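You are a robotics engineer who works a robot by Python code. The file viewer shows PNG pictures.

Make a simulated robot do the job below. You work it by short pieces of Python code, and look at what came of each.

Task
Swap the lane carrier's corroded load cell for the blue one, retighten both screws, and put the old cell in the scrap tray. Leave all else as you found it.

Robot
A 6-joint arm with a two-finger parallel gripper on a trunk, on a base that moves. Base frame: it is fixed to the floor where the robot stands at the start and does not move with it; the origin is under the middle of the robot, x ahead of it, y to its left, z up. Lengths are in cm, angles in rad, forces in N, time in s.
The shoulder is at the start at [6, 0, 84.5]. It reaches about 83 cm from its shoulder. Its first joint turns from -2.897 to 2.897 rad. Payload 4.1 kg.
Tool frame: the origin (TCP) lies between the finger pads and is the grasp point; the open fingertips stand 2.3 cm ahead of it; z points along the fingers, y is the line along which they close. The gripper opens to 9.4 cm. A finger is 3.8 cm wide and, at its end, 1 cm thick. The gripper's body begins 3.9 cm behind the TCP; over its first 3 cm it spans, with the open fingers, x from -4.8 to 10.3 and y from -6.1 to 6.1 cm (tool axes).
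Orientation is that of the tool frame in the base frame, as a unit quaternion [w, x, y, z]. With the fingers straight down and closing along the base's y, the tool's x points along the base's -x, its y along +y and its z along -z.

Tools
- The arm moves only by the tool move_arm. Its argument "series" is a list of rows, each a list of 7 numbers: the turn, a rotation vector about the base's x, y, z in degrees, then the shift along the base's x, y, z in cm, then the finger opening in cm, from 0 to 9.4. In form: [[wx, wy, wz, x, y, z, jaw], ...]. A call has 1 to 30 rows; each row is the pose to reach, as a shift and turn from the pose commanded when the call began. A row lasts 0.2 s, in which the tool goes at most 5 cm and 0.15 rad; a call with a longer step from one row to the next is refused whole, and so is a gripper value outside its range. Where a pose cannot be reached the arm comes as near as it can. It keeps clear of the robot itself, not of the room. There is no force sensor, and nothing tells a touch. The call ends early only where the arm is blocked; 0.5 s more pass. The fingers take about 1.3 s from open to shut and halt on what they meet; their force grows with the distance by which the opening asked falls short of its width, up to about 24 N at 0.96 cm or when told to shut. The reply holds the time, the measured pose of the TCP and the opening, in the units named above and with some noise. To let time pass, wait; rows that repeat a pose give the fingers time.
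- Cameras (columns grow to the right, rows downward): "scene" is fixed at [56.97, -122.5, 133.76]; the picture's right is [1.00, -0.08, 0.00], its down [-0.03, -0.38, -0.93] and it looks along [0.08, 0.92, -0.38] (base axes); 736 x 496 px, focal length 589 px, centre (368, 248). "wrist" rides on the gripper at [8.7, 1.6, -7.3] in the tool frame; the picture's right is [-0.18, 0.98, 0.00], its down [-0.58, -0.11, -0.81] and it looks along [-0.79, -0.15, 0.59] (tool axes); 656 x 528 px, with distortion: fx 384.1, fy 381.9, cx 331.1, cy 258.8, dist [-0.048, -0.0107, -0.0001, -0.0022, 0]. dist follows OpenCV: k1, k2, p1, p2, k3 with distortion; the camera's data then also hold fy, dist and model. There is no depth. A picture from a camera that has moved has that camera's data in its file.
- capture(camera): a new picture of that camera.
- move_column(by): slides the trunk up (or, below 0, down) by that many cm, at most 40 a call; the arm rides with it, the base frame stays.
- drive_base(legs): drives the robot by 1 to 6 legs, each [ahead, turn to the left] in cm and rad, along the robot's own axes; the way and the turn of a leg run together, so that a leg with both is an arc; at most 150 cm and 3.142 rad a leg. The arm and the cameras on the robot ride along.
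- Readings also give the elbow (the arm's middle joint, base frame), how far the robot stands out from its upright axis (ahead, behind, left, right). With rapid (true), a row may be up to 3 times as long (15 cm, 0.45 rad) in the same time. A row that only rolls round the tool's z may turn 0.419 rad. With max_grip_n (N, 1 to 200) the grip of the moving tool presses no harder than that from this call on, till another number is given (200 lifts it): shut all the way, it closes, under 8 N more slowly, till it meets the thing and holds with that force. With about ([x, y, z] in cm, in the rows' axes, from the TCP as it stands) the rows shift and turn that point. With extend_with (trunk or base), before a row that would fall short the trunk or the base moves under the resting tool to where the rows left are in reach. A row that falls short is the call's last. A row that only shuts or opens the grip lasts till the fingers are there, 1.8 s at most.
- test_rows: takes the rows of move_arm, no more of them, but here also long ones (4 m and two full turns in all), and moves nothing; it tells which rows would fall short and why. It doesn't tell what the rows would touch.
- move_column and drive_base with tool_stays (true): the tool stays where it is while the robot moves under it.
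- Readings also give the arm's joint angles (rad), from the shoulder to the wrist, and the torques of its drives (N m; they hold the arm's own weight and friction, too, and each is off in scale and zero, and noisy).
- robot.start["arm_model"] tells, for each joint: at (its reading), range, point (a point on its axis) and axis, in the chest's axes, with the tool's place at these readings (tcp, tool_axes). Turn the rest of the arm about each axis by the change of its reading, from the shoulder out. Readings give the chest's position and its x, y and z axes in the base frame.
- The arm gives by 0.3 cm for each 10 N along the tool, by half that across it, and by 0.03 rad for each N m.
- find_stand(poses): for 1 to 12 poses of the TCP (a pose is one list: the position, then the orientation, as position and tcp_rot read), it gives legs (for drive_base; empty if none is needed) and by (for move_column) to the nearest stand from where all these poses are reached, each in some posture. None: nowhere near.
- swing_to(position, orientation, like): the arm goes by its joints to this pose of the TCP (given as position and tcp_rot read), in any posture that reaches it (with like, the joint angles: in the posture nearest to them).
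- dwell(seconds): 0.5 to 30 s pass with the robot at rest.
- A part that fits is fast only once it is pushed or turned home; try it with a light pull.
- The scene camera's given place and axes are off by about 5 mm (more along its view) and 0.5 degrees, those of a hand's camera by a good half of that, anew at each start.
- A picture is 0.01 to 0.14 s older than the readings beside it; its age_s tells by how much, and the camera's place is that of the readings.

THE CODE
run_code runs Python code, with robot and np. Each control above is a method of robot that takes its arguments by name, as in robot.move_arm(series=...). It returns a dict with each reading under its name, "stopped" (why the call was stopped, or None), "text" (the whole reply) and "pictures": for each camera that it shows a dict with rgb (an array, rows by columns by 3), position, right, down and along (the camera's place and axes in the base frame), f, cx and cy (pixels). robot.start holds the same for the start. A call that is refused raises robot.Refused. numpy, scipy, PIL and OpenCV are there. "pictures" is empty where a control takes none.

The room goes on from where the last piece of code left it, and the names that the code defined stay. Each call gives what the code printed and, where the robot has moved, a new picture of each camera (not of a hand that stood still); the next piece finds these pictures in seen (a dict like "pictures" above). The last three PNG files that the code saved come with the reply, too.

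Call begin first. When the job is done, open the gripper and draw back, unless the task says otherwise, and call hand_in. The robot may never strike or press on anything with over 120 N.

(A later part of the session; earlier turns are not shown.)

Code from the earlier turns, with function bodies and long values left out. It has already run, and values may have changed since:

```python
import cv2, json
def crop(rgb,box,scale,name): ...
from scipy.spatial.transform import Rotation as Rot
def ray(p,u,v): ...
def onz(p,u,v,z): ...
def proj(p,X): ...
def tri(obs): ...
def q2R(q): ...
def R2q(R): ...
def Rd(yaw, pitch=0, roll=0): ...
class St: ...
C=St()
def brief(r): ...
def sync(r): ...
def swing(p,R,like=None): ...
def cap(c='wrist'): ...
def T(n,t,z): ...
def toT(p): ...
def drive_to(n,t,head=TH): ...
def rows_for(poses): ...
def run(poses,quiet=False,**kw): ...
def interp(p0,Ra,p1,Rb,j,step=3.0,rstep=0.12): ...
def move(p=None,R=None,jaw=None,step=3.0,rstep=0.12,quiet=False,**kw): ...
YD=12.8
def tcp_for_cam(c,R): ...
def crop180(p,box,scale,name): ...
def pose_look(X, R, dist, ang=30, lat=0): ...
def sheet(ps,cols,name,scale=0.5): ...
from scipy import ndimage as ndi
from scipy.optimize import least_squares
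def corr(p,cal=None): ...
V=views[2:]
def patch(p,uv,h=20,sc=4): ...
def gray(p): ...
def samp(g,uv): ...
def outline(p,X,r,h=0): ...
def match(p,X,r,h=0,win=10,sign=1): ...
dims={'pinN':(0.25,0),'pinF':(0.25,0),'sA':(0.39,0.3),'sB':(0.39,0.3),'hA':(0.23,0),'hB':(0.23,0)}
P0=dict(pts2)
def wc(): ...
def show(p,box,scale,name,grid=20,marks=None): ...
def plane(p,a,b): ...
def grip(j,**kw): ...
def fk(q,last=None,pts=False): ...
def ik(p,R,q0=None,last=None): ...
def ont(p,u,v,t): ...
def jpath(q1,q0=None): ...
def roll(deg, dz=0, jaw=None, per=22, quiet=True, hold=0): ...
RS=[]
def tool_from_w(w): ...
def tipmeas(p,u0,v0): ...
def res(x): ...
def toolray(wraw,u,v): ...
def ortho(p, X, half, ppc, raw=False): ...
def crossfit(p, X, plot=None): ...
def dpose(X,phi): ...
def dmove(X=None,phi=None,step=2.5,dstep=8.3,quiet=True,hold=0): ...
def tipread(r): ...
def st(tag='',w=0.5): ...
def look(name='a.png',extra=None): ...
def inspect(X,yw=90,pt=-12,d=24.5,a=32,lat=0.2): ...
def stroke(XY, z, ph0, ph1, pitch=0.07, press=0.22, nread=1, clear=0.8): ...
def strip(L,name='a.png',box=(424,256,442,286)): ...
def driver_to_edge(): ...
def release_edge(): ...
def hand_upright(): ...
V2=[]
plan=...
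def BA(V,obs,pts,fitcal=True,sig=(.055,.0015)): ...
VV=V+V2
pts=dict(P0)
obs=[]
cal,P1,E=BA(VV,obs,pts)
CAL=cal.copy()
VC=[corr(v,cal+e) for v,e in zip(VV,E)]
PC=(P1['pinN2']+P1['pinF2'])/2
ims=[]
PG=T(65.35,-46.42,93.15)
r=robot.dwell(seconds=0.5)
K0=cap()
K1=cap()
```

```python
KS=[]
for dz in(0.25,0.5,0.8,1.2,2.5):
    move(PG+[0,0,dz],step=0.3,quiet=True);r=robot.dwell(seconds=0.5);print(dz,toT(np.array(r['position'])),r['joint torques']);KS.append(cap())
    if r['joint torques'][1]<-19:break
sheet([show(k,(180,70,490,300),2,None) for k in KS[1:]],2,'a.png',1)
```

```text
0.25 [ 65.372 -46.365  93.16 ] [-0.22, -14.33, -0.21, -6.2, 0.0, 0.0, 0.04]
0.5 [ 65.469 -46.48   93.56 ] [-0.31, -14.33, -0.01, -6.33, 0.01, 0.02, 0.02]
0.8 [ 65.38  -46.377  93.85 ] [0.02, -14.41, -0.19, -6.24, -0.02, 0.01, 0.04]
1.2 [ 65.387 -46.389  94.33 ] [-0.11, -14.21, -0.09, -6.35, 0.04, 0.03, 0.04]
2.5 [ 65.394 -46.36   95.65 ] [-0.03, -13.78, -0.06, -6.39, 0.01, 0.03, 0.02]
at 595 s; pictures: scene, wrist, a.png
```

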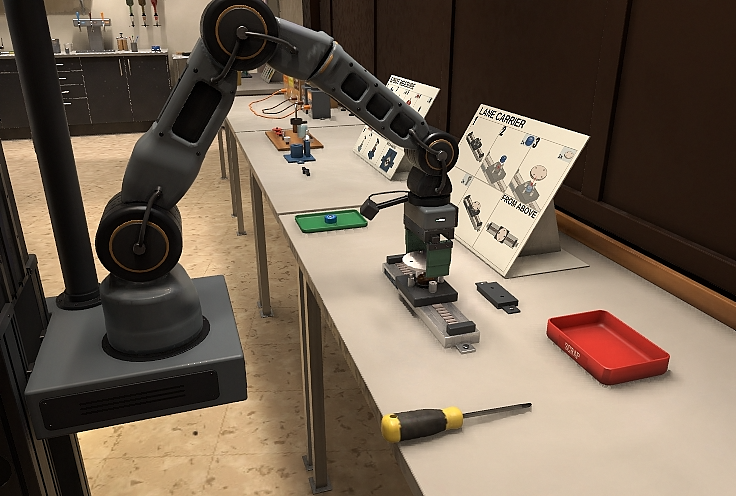

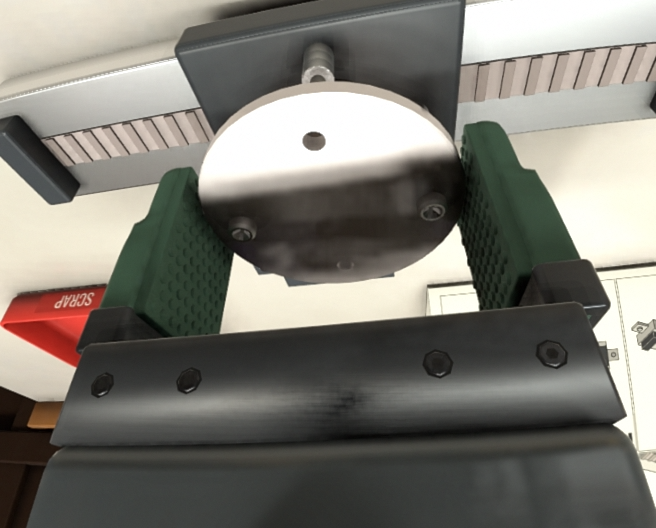

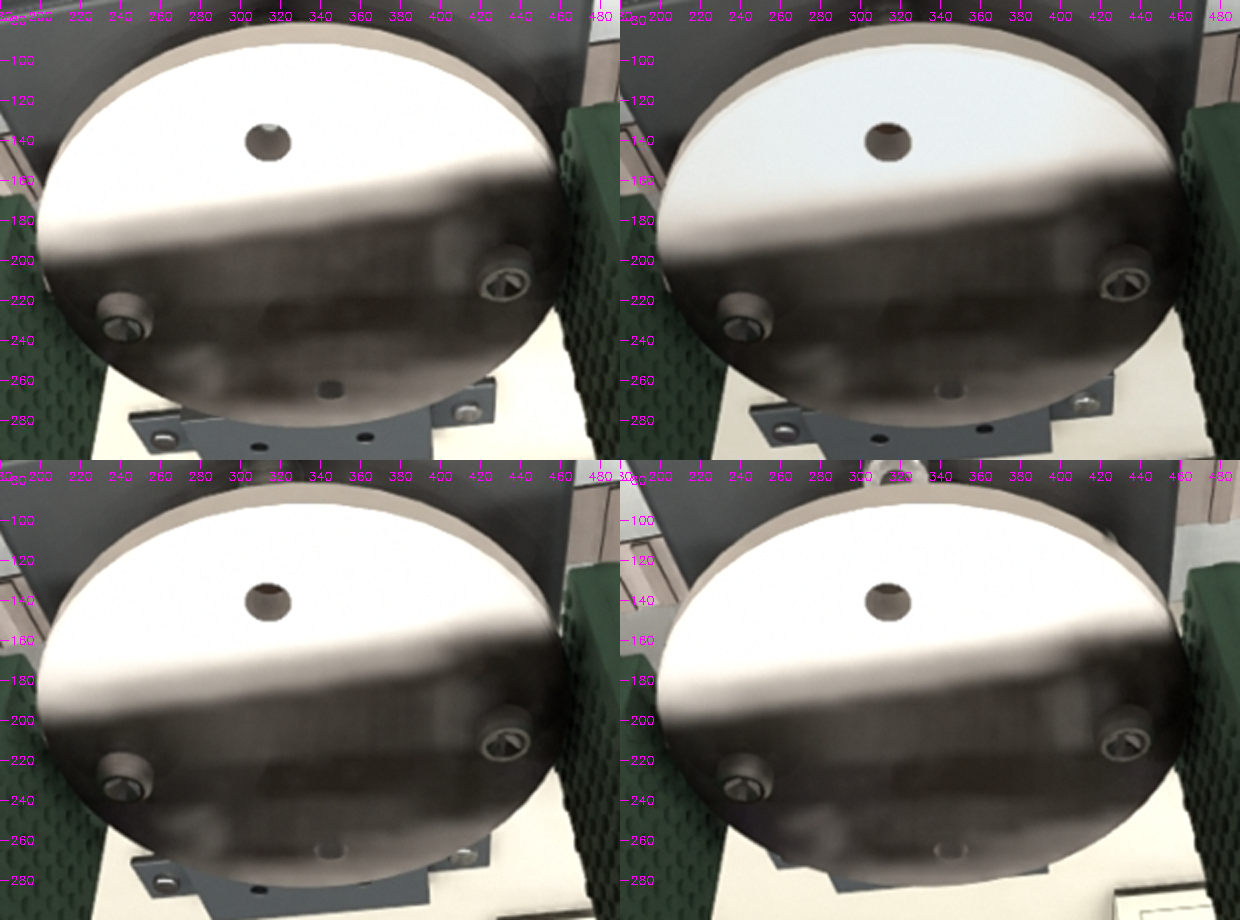

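```python
move(PG+[0,0,5],quiet=True)
PH=T(78.35,-48.53,88.85)
move(T(74,-49,98),Rd(YD+90,0),step=1.5,rstep=0.09,quiet=True)
move(PH+[0,0,5],step=1.5,quiet=True)
move(PH+[0,0,1.2],step=1,quiet=True);r=robot.dwell(seconds=0.5);brief(r)
show(cap('scene'),(440,220,560,330),8,'a.png');
```

```text
t 603.1 pos [87.14, -30.03, 90.05] q [0.001, 0.782, -0.623, 0.001] open 8.08 stop None
   J [0.052, 0.892, 0.0, 1.194, -0.003, 1.056, -1.613] T [-0.21, -19.79, -0.27, -7.03, -0.01, 0.04, 0.03] base [24.72, -41.98, 0.24] chest [24.62, -41.84, 104.34]
at 603 s; pictures: scene, wrist, a.png
```

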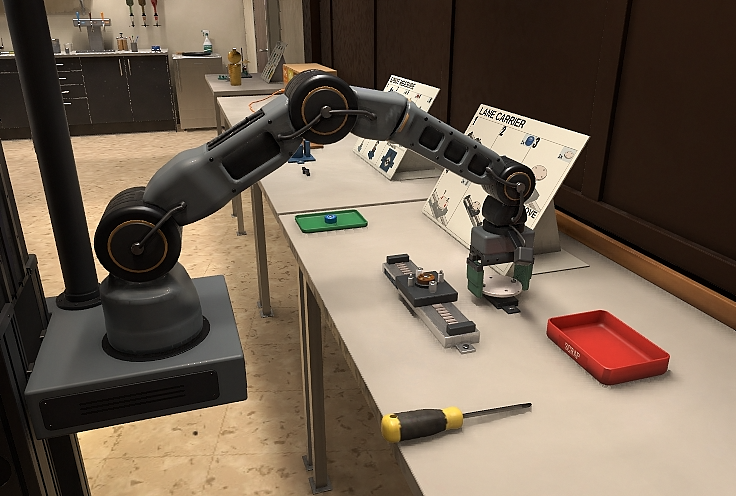

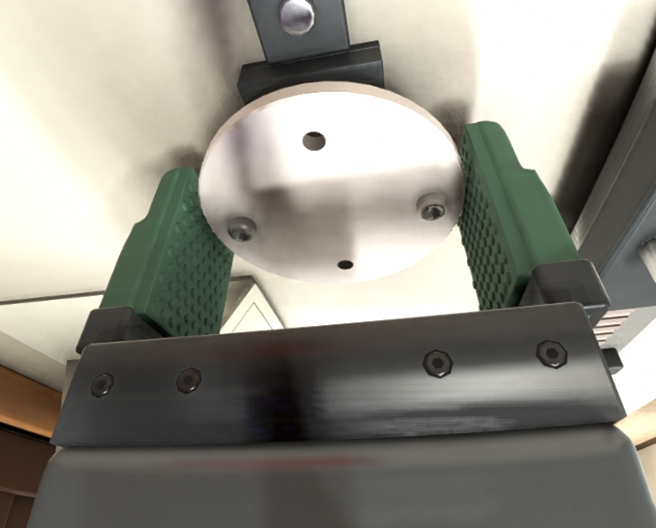

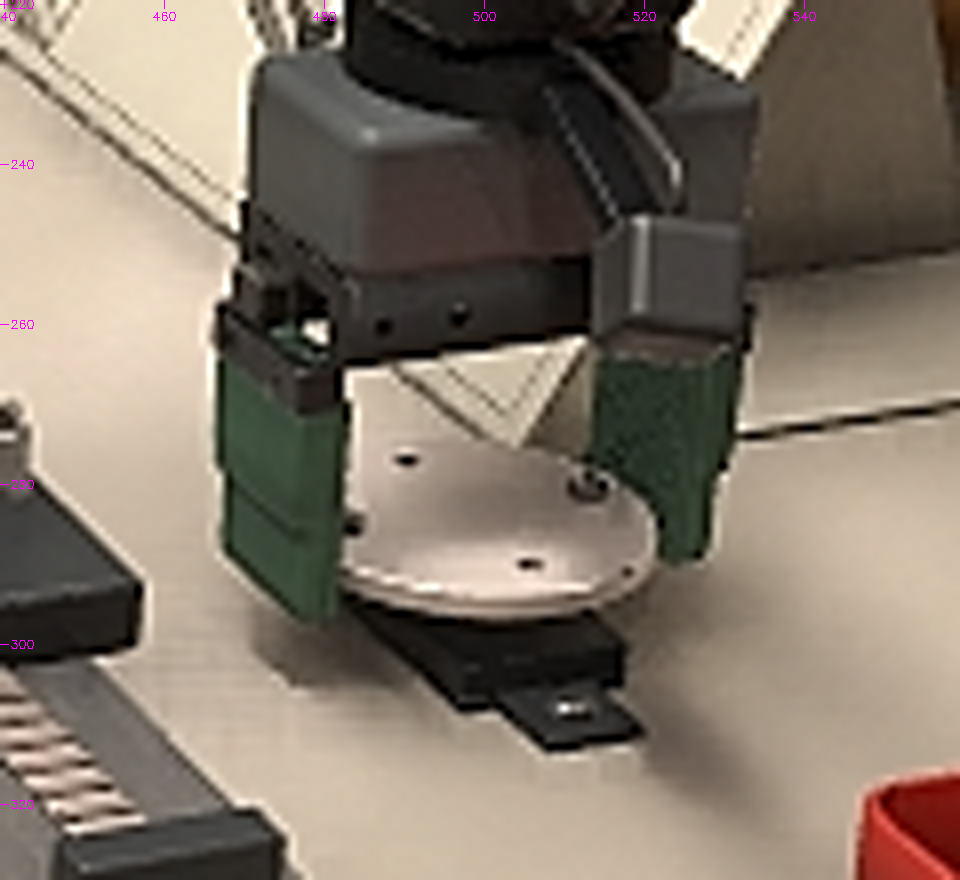

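```python
base=None
for dz in(0.5,0.25,0.1,0.0,-0.1,-0.2,-0.3):
    move(PH+[0,0,dz],step=0.3,quiet=True);r=robot.dwell(seconds=0.5);print(dz,toT(np.array(r['position'])),r['joint torques'])
    tq=r['joint torques'][1]
    if base is None:base=tq
    if tq>base+1.2:break
PH_SET=C.p.copy();K2=cap()
grip(9.4);K3=cap()
move(PH+[0,0,7],step=1.5)
sheet([show(k,(180,70,490,300),2,None) for k in (K2,K3)],2,'a.png',1)
```

```text
0.5 [ 78.365 -48.487  89.38 ] [-0.2, -20.0, -0.31, -6.99, -0.01, 0.01, 0.03]
0.25 [ 78.382 -48.685  89.16 ] [0.03, -20.06, -0.11, -6.68, -0.04, 0.03, 0.02]
0.1 [ 78.477 -48.584  89.01 ] [-0.14, -19.47, -0.17, -6.71, -0.04, 0.05, 0.03]
0.0 [ 78.477 -48.584  89.01 ] [-0.28, -18.41, -0.2, -6.08, -0.04, -0.03, 0.04]
t 608.9 pos [87.19, -30.07, 88.8] q [0.0, 0.782, -0.623, 0.001] open 9.42 stop None
   J [0.052, 0.915, 0.0, 1.192, -0.003, 1.033, -1.613] T [-0.24, -19.85, -0.14, -6.8, 0.01, 0.02, 0.01] base [24.72, -41.98, 0.24] chest [24.61, -41.84, 104.34]
t 610.4 pos [87.23, -30.05, 95.71] q [0.0, 0.782, -0.623, 0.001] open 9.42 stop None
   J [0.054, 0.815, 0.0, 1.15, -0.003, 1.175, -1.614] T [-0.04, -18.65, -0.14, -7.39, -0.01, 0.01, -0.01] base [24.72, -41.98, 0.24] chest [24.62, -41.84, 104.33]
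at 610 s; pictures: scene, wrist, a.png
```

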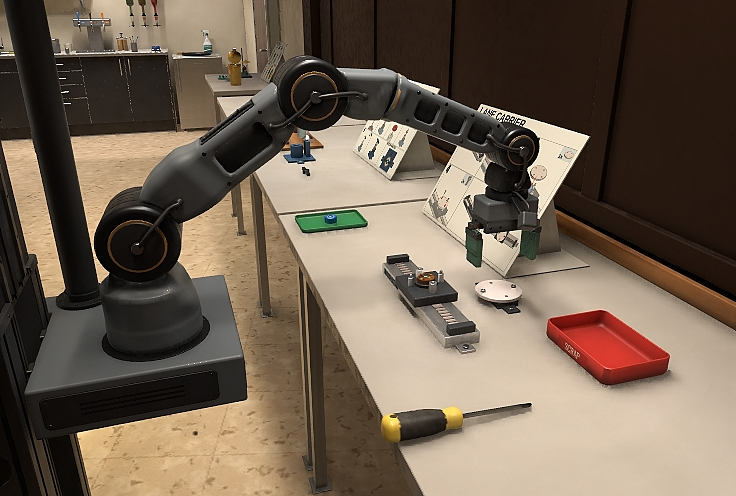

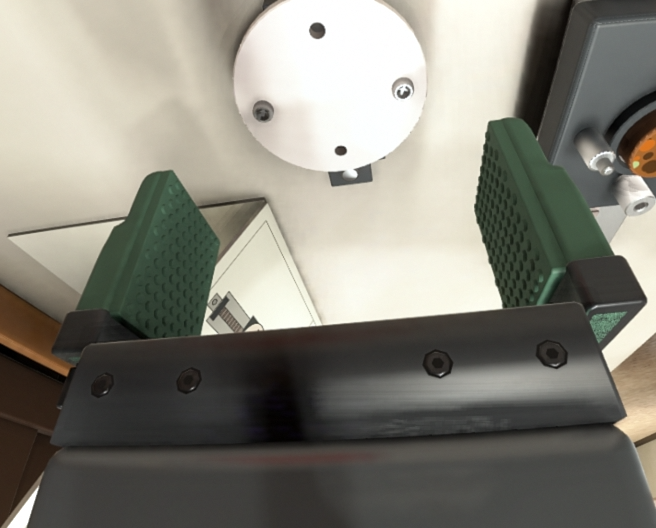

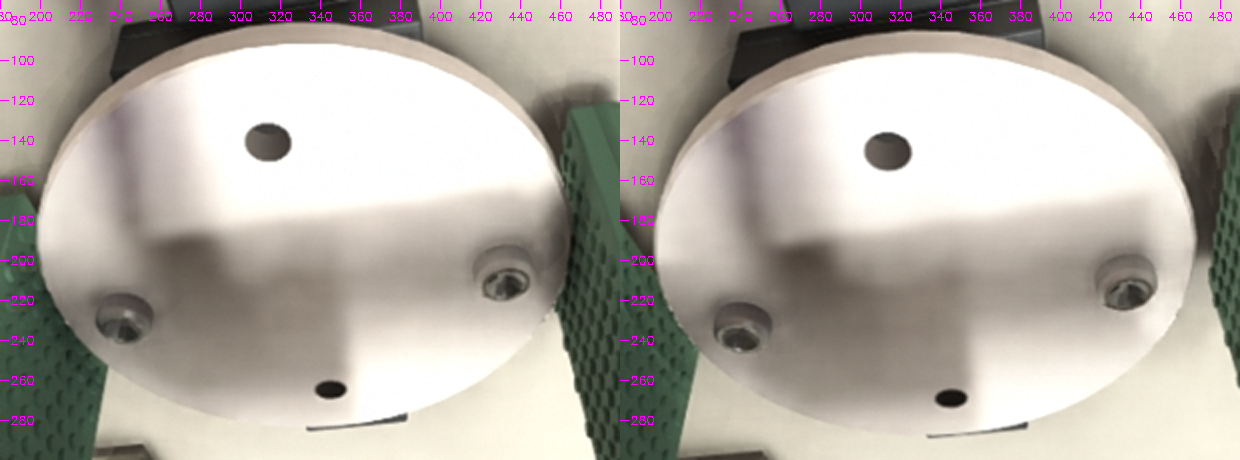

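```python
move(T(72,-48,99),quiet=True)
V3=[]
CC=T(65.37,-46.455,91)
for yw,pt,d,a in[(90,-15,15,33),(45,5,15,38),(0,-18,15,33),(-45,5,15,38),(-90,-15,15,33),(0,12,16,40)]:
    R=Rd(YD+yw,pt);p=pose_look(CC,R,d,a);p[2]=max(p[2],96.0)
    r=move(p,R,quiet=True);robot.dwell(seconds=0.5);V3.append(cap())
def around(v,X,h,sc,marks=None):
    c=proj(corr(v),X)[0].round().astype(int);c[1]=max(c[1],h)
    return show(v,(c[0]-h,c[1]-h,c[0]+h,c[1]+h),sc,None,marks=marks)
sheet([around(v,CC,110,2.2) for v in V3],3,'a.png',1)
```

```text
at 627 s; pictures: scene, wrist, a.png
```

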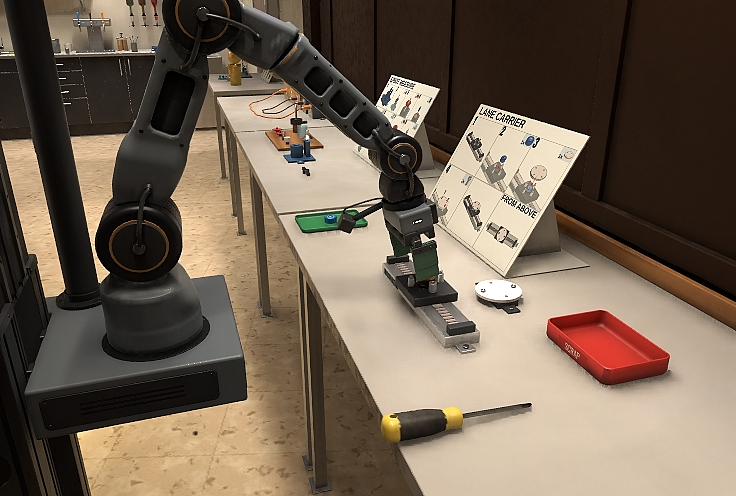

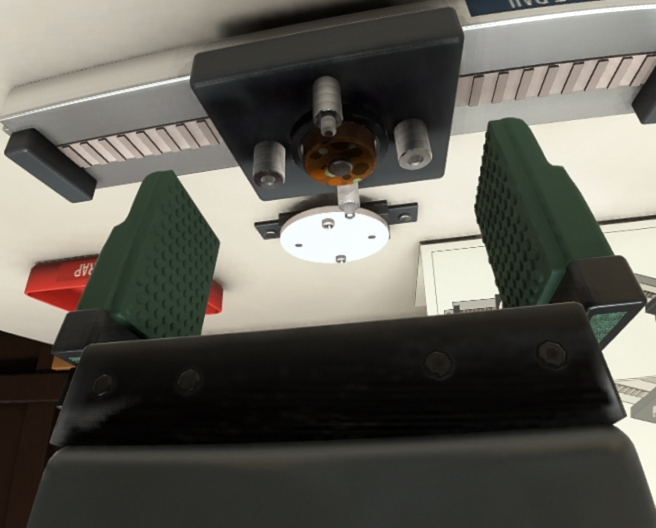

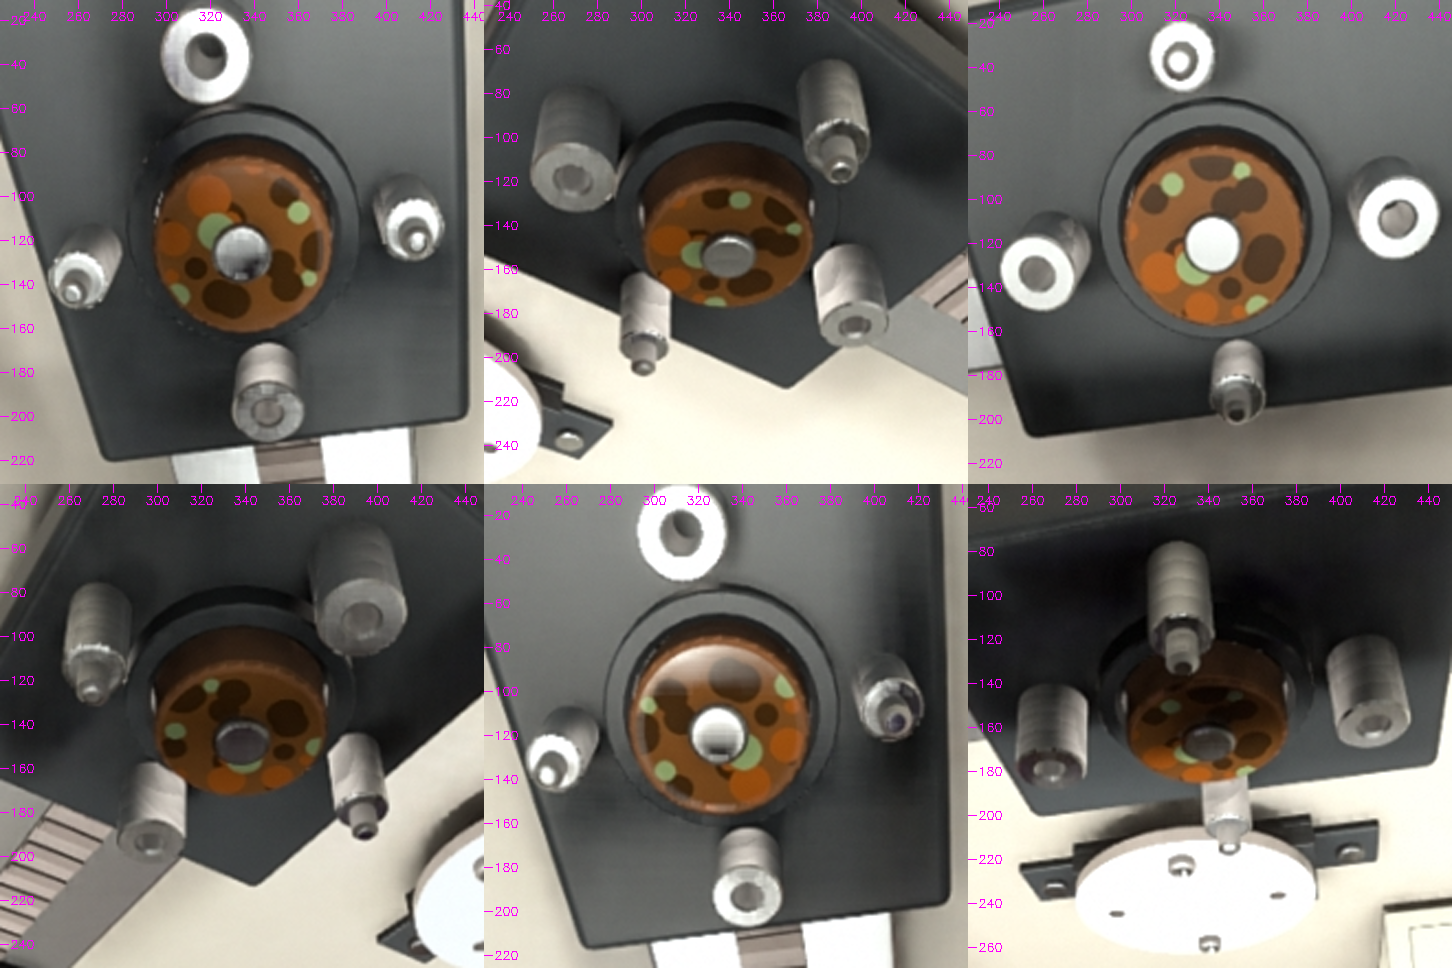

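```python
def org(v,X,h):
    c=proj(corr(v),X)[0].round().astype(int);c[1]=max(c[1],h);return c-h
names=['btn','pA','pB','tN','tF','g1','g2']
px=[[(241,253),(206,57),(267,411),(417,242),(71,292),(298,212),(309,278)],
[(729,257),(570,179),(853,324),(842,171),(644,367),(739,200),(794,229)],
[(1213,244),(1037,273),(1398,218),(1178,62),(1236,413),(1172,184),(1241,170)],
[(241,742),(149,841),(364,619),(90,692),(365,830),(175,731),(211,686)],
[(719,735),(747,896),(680,533),(548,775),(897,722),(665,771),(648,705)],
[(1210,742),(1049,768),(1374,722),(1183,667),(1228,848),(1171,706),(1233,695)]]
def unsheet(i,xy): return org(V3[i],CC,110)+(np.array(xy)-[i%3*484,i//3*484]+0.5)/2.2-0.5
ob=[(i,names[j],unsheet(i,px[i][j]),9) for i in range(6) for j in range(7)]
ob+=[(0,'cFB',unsheet(0,(103,460)),9),(1,'cFB',unsheet(1,(786,388)),9),(2,'cFA',unsheet(2,(1027,436)),9),(3,'cFA',unsheet(3,(254,886)),9)]
p3={k:tri([(corr(V3[i]),*uv) for i,kk,uv,_ in ob if kk==k])[0] for k in names+['cFB','cFA']}
_,P3,E3=BA(V3,ob,p3,fitcal=False)
for k,v in P3.items():print(k,toT(v))
V3C=[corr(v,CAL+e) for v,e in zip(V3,E3)]
an=np.linspace(0,2*np.pi,72,endpoint=False);RING=np.stack([np.cos(an),np.sin(an),0*an],1)
def circscore(views,c,r):
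    sc=0
    for v in views:
        g=np.asarray(v['rgb']).astype(np.float32)
        a=proj(v,c+(r+0.025)*RING);b=proj(v,c+(r-0.025)*RING)
        d=np.stack([samp(g[...,k],a)-samp(g[...,k],b) for k in range(3)],1);sc+=np.sqrt(np.linalg.norm(d,axis=1)).mean()
    return sc/len(views)
def scan(views,c,rs,zs,name):
    M=np.array([[circscore(views,np.r_[c[:2],z],r) for r in rs] for z in zs])
    mx=(M==ndi.maximum_filter(M,5));L=sorted([(M[i,j],zs[i],rs[j]) for i,j in zip(*np.nonzero(mx))],reverse=True)[:5]
    print(name,np.round(L,2).tolist())
mid=(P3['pA']+P3['pB']+P3['tN']+P3['tF'])/4;print(toT(mid))
scan(V3C,P3['btn'],np.arange(1.2,2.3,0.04),np.arange(89.4,91.6,0.06),'cell')
scan(V3C,P3['pA'],np.arange(0.4,0.8,0.03),np.arange(91.2,91.8,0.06),'postA')
scan(V3C,P3['tN'],np.arange(0.3,0.6,0.03),np.arange(91.2,91.8,0.06),'pinN')
```

```text
cal [0. 0. 0.] [0. 0. 0.] sd [0.3 0.3 0.3 6.  6.  6. ]
px med 0.13886023445301987 1.4233642131366935
E rms [0.04  0.019 0.035 0.24  0.548 0.707]
btn [ 65.298 -46.441  91.413]
pA [ 65.281 -49.458  91.487]
pB [ 65.326 -43.438  91.46 ]
tN [ 62.49  -46.432  92.071]
tF [ 68.125 -46.48   92.013]
g1 [ 64.277 -46.945  91.306]
g2 [ 64.243 -45.818  91.31 ]
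cFB [ 69.296 -41.766  89.714]
cFA [ 69.152 -51.183  89.777]
[ 65.306 -46.452  91.758]
cell [[5.58, 91.2, 1.48], [4.65, 90.54, 1.68], [4.49, 90.48, 2.0], [3.8, 89.94, 2.04], [3.77, 91.56, 1.56]]
postA [[8.38, 91.5, 0.64], [4.03, 91.2, 0.46], [3.22, 91.74, 0.4]]
pinN [[7.85, 91.56, 0.48], [6.28, 91.68, 0.3], [4.78, 91.38, 0.3]]
at 627 s; pictures: none, as the robot has not moved
```

```python
v=V3[0]
show(v,(195,215,245,270),12,'a.png',grid=5);show(v,(455,180,505,235),12,'b.png',grid=5)
for uv,y in(((219.5,242),-4.7),((474.5,208),4.7),((172,170),-4.7),((489,122),4.7)):
    o,d=toolray(v,*uv);print(o+d*(y-o[1])/d[1],[ (o+d*(2.3-o[2])/d[2])])
COR=np.array([-1.9,0,2.3])
def cpose(X,phi,pt=-42):
    R=Rd(YD+phi,pt);return np.array(X)-R.apply(COR),R
for nm,X,phs in(('cell',T(65.33,-46.45,90.55),(45,-45,135,-135)),('scrap',T(84,-70,87),(135,90,-135,-90,110)),('blue',T(61,0.7,87),(-90,-100,-60,150,180))):
    for ph in phs:
        p,R=cpose(X,ph);best=None
        for q0 in([0,.5,0,1.6,0,1.3,-np.radians(ph)*.9],[-.8,.7,0,1.2,0,1,2.5],[.4,.7,0,1.2,0,1,-2.5]):
            q,e=ik(p,R,q0)
            if best is None or e<best[1]-1e-3:best=(q,e)
        print(nm,ph,best[0],round(best[1],2))
```

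```text
[-1.525 -4.7    1.831] [array([-2.058, -5.018,  2.3  ])]
[-1.672  4.7    2.097] [array([-1.899,  4.77 ,  2.3  ])]
[ 2.055 -4.7    1.849] [array([ 1.721, -5.005,  2.3  ])]
[1.921 4.7   2.022] [array([1.715, 4.796, 2.3  ])]
cell 45 [-0.142  0.781  0.     1.432 -0.406  1.558 -0.493] 0.0
cell -45 [0.174 0.784 0.    1.427 0.401 1.563 0.487] 0.0
cell 135 [-0.212  0.371  0.     2.157 -1.334  0.622 -0.992] 0.0
cell -135 [0.249 0.373 0.    2.152 1.322 0.63  0.992] 0.0
scrap 135 [ 0.284  0.943  0.     1.248 -0.889  0.436 -1.905] 0.0
scrap 90 [ 0.196  1.299  0.     0.56  -0.77   1.235 -1.508] 0.0
scrap -135 [0.544 1.237 0.    0.679 0.79  1.149 1.515] 0.0
scrap -90 [0.531 1.466 0.    0.222 0.649 1.709 1.096] 6.43
scrap 110 [ 0.221  1.074  0.     0.995 -0.865  0.842 -1.606] 0.0
blue -90 [-0.703  0.835  0.     1.455  1.08   0.611  1.44 ] 0.0
blue -100 [-0.732  0.797  0.     1.529  1.16   0.46   1.507] 0.0
blue -60 [-0.657  1.012  0.     1.113  0.851  1.078  1.269] 0.0
blue 150 [-1.045  1.084  0.     0.974 -0.793  1.221 -1.224] 0.0
blue 180 [-1.016  0.877  0.     1.375 -1.01   0.743 -1.388] 0.0
at 627 s; pictures: a.png, b.png
```

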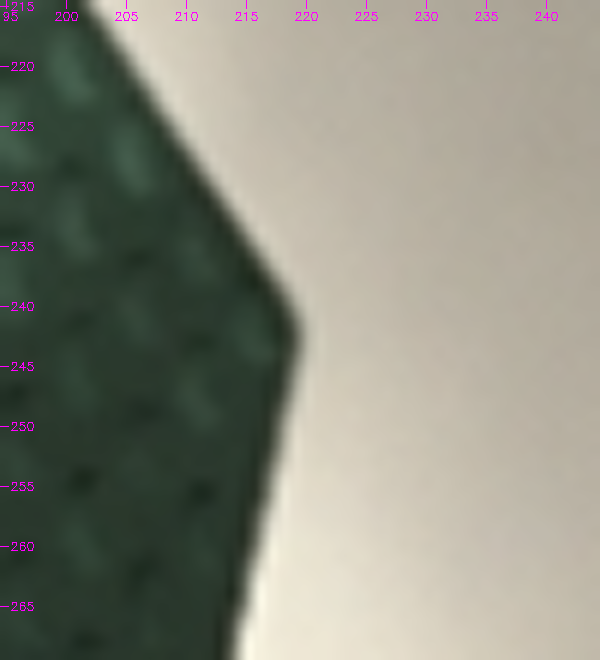

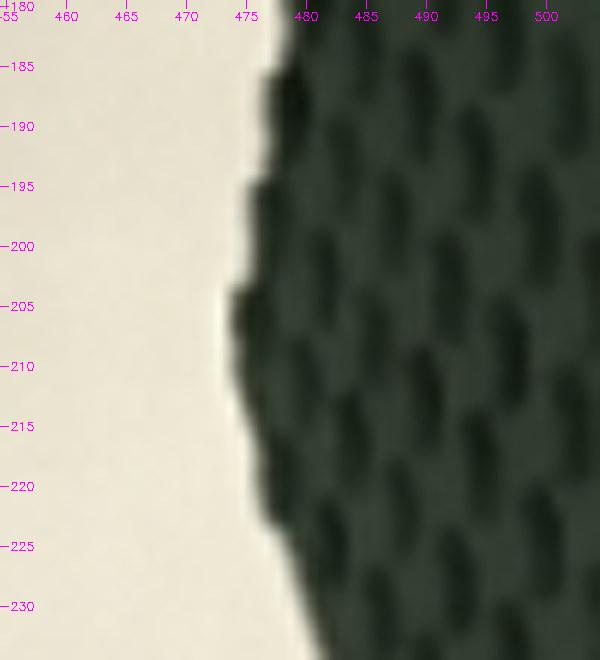

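```python
COR=np.array([-1.9,-0.1,2.3])
CEN=T(65.33,-46.44,0)
def cmove(X,phi,pt=-42,**kw):
    p,R=cpose(X,phi,pt);return move(p,R,**kw)
move(C.p+[0,0,4],quiet=True)
cmove(CEN+[0,0,97],42,jaw=4.3,quiet=True)
cmove(CEN+[0,0,92.6],42,step=1.5,quiet=True);r=robot.dwell(seconds=0.5);brief(r)
def camfix(w,feat):
    # refine one view's pose on known features: feat = [(X,r,h)], returns the corrected view and the tool pose
    v=corr(w);ob=[]
    for X,r_,h,sg in feat:
        uv,sc_=match(v,X,r_,h,win=6,sign=sg)
        if sc_>4:ob.append((X,uv))
    def res(e):
        q=corr(w,CAL+e);return np.r_[np.ravel([(proj(q,X)[0]-uv)/0.4 for X,uv in ob]),e/np.repeat([.08,.0015],3)]
    f=least_squares(res,np.zeros(6),loss='soft_l1');print('n',len(ob),'res',(f.fun[:-6]*0.4).round(1),'e',f.x.round(3))
    return corr(w,CAL+f.x)
def fingers_drop(w,jaw,z):
    # where the finger corners would be after sinking straight down to height z
    P,R=tool_from_w(w);o=[]
    for sg in(-1,1):
        for y in np.linspace(jaw/2,jaw/2+1,5):
            X=P+R.apply(COR+[0,sg*y,0]);X[2]=z;o.append(X)
    return np.array(o)
w=cap();v=corr(w)
mk=np.vstack([proj(v,np.r_[P3['btn'][:2],91.25]+1.5*RING[::3]),proj(v,P3['pA']+0.65*RING[::6]),proj(v,P3['pB']+0.65*RING[::6]),proj(v,[P3['tN'],P3['tF']]),proj(v,fingers_drop(w,4.3,90.55))])
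show(w,(200,100,470,330),4.5,'a.png',marks=mk);show(cap('scene'),(385,225,485,310),10,'b.png');
```

```text
t 631.5 pos [74.06, -30.69, 95.55] q [-0.318, -0.43, 0.829, -0.165] open 4.26 stop None
   J [-0.134, 0.759, 0.0, 1.407, -0.38, 1.616, -0.478] T [-0.07, -17.7, -0.05, -6.03, -0.34, 0.71, 0.03] base [24.72, -41.98, 0.24] chest [24.61, -41.84, 104.34]
at 631 s; pictures: scene, wrist, a.png, b.png
```

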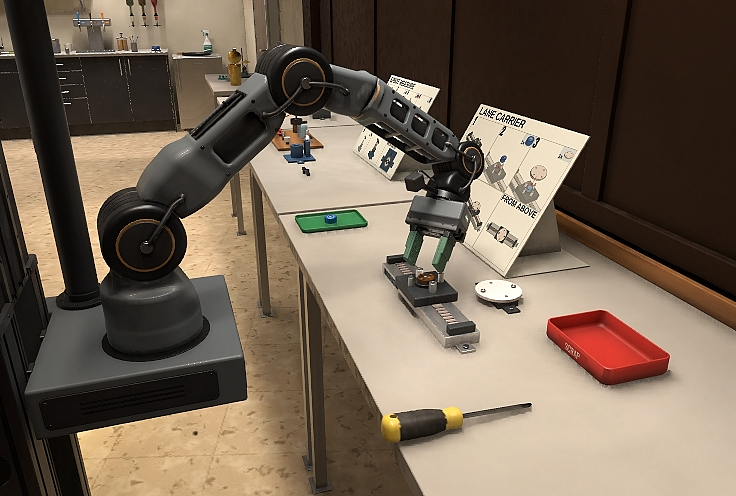

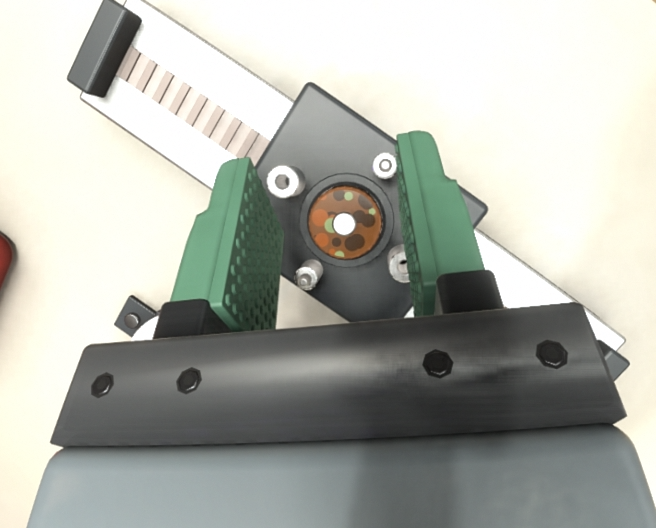

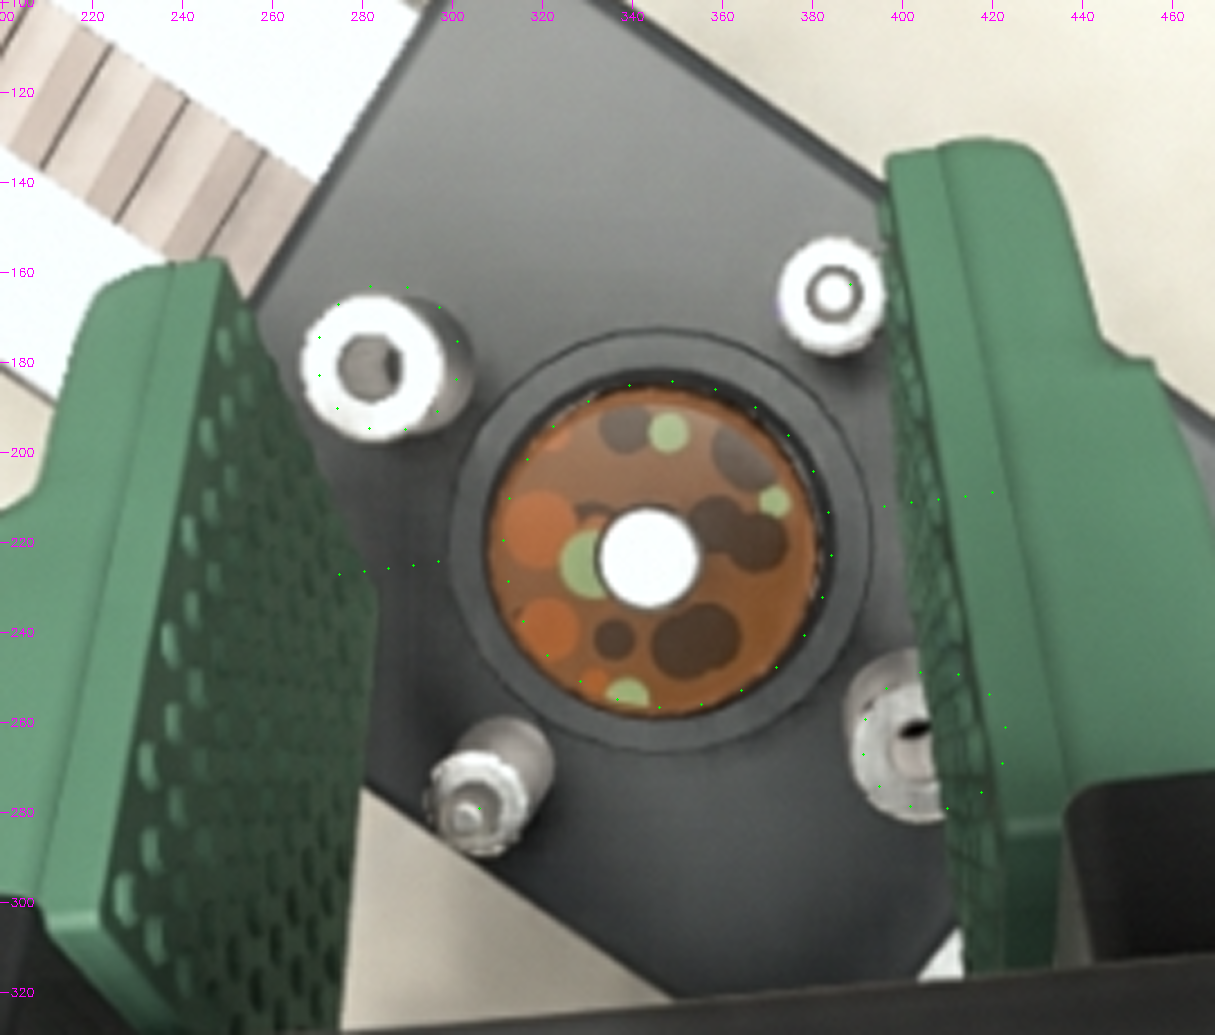

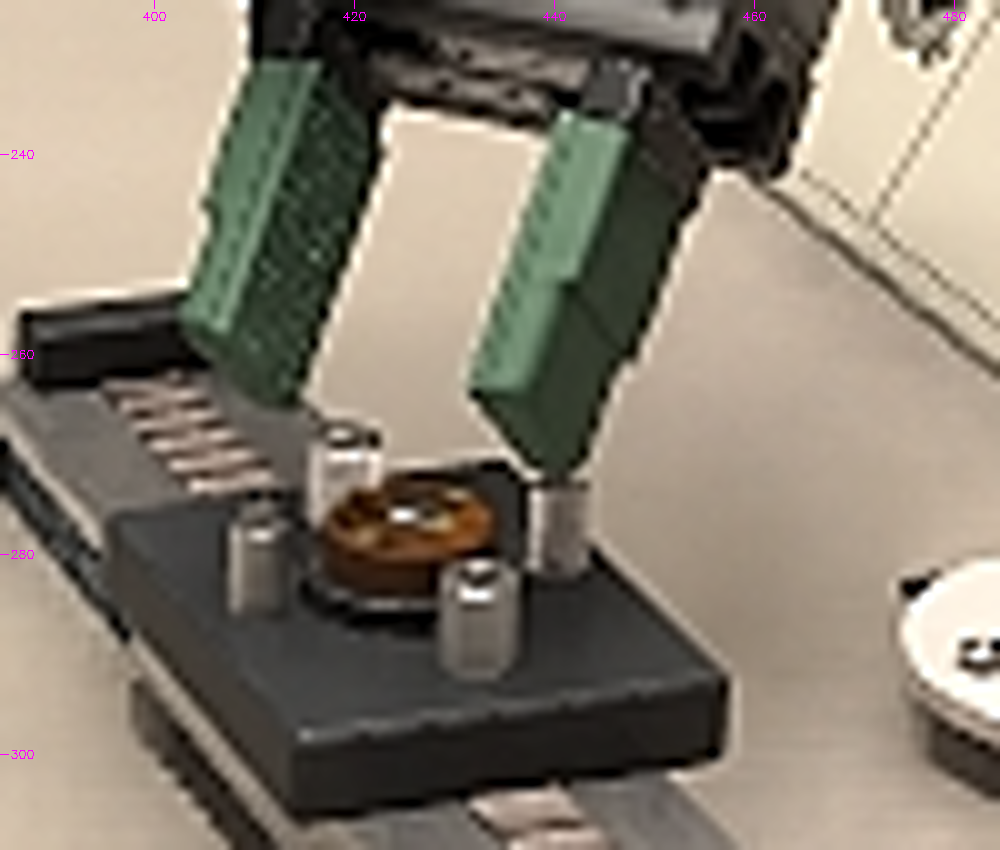

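```python
def descend(fn,zs,thr=1.0):
    base=None
    for z in zs:
        fn(z);r=robot.dwell(seconds=0.5);C.last=r;tq=np.array(r['joint torques'])
        print(z,'err',(toT(np.array(r['position']))-toT(C.p)).round(2),tq[[0,1,3,4,5,6]])
        if base is None:base=tq
        if tq[1]>base[1]+thr: print('contact');return z
    return None
descend(lambda z:cmove(CEN+[0,0,z],42,step=0.4,quiet=True),(91.6,91.1,90.8,90.65,90.55))
L0=cap();show(L0,(200,100,470,330),3.5,'a.png');show(cap('scene'),(385,225,485,310),10,'b.png');
```

```text
91.6 err [ 0.03 -0.18 -0.11] [ -0.05 -17.77  -5.83  -0.34   0.72   0.03]
91.1 err [-0.04 -0.04 -0.15] [ -0.14 -17.95  -6.    -0.34   0.7    0.03]
90.8 err [ 0.02 -0.03 -0.01] [  0.01 -17.77  -5.9   -0.33   0.71   0.05]
90.65 err [ 0.02 -0.01 -0.09] [  0.03 -17.6   -5.69  -0.32   0.68   0.03]
90.55 err [ 0.11 -0.01 -0.1 ] [  0.04 -17.75  -5.74  -0.34   0.66   0.04]
at 637 s; pictures: scene, wrist, a.png, b.png
```

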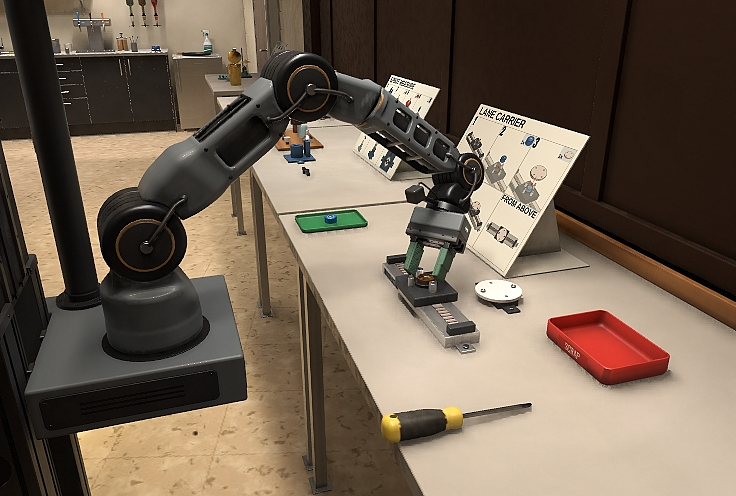

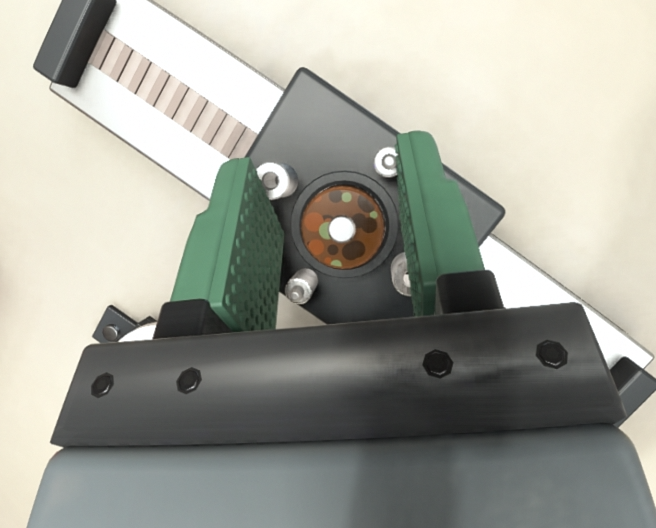

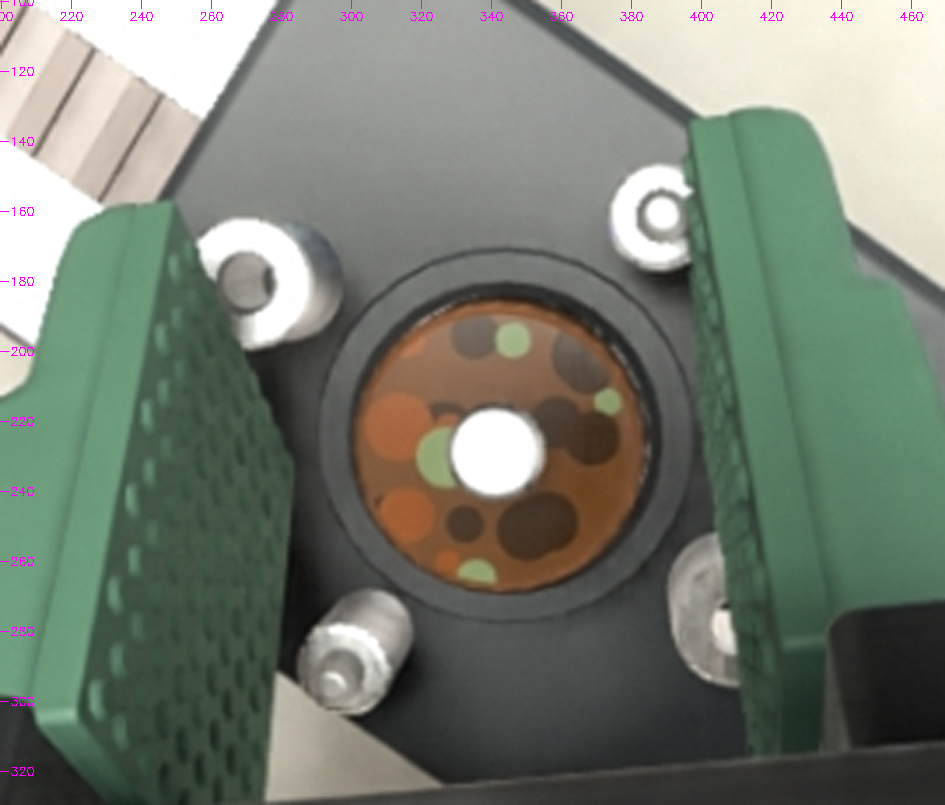

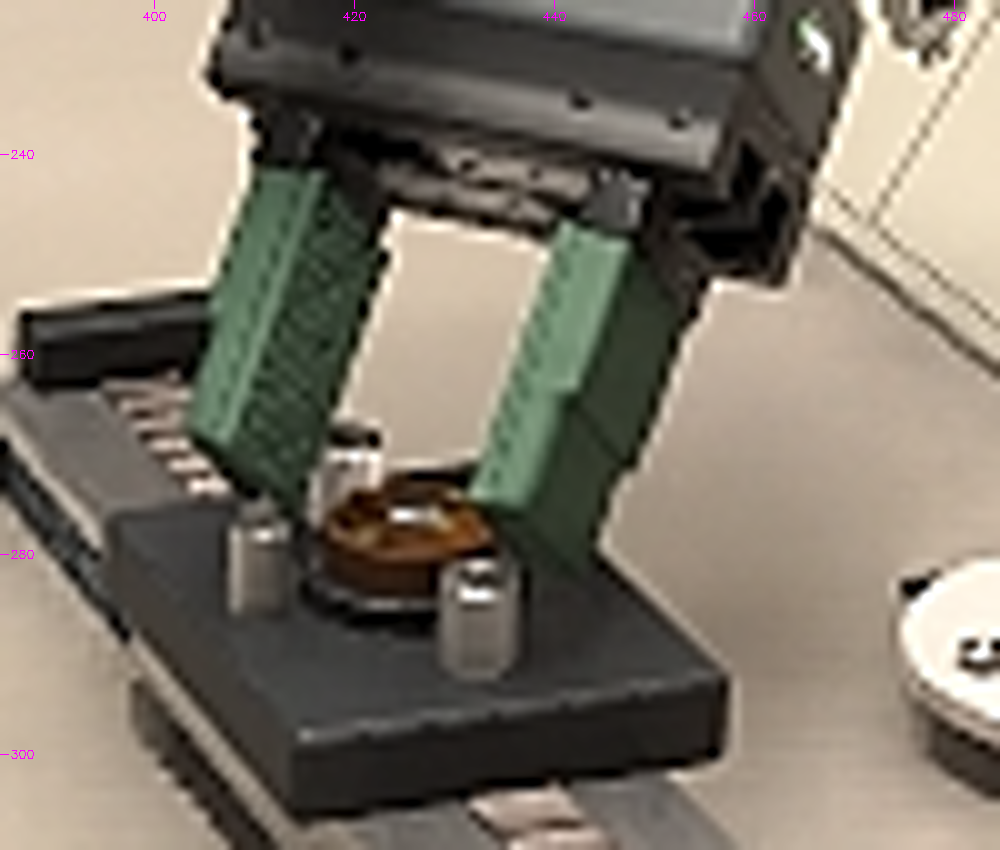

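```python
r=grip(0,max_grip_n=16);L1=cap()
if 2.6<r['opening']<3.15:
    cmove(CEN+[0,0,91.6],42,step=0.3,quiet=True);r=robot.dwell(seconds=0.5);brief(r)
    cmove(CEN+[0,0,94.5],42,step=1,quiet=True);r=robot.dwell(seconds=0.5);brief(r)
L2=cap();sheet([show(k,(240,120,450,320),3.2,None) for k in (L1,L2)],2,'a.png',1);show(cap('scene'),(385,225,485,310),10,'b.png');
```

```text
t 639.0 pos [74.1, -30.62, 93.42] q [-0.319, -0.43, 0.829, -0.165] open 2.89 stop None
   J [-0.133, 0.796, 0.0, 1.407, -0.38, 1.581, -0.464] T [0.04, -17.57, -0.23, -5.59, -0.25, 0.66, 0.02] base [24.72, -41.98, 0.24] chest [24.61, -41.84, 104.34]
t 640.6 pos [74.07, -30.84, 94.53] q [-0.318, -0.43, 0.829, -0.165] open 2.89 stop None
   J [-0.133, 0.773, 0.0, 1.412, -0.382, 1.597, -0.471] T [0.0, -17.54, -0.21, -5.89, -0.36, 0.73, 0.03] base [24.72, -41.98, 0.24] chest [24.62, -41.83, 104.34]
t 642.1 pos [74.03, -30.84, 97.38] q [-0.318, -0.43, 0.829, -0.165] open 2.89 stop None
   J [-0.131, 0.731, 0.0, 1.393, -0.384, 1.655, -0.494] T [0.09, -17.34, -0.01, -6.13, -0.4, 0.72, 0.02] base [24.72, -41.98, 0.24] chest [24.61, -41.84, 104.34]
at 642 s; pictures: scene, wrist, a.png, b.png
```

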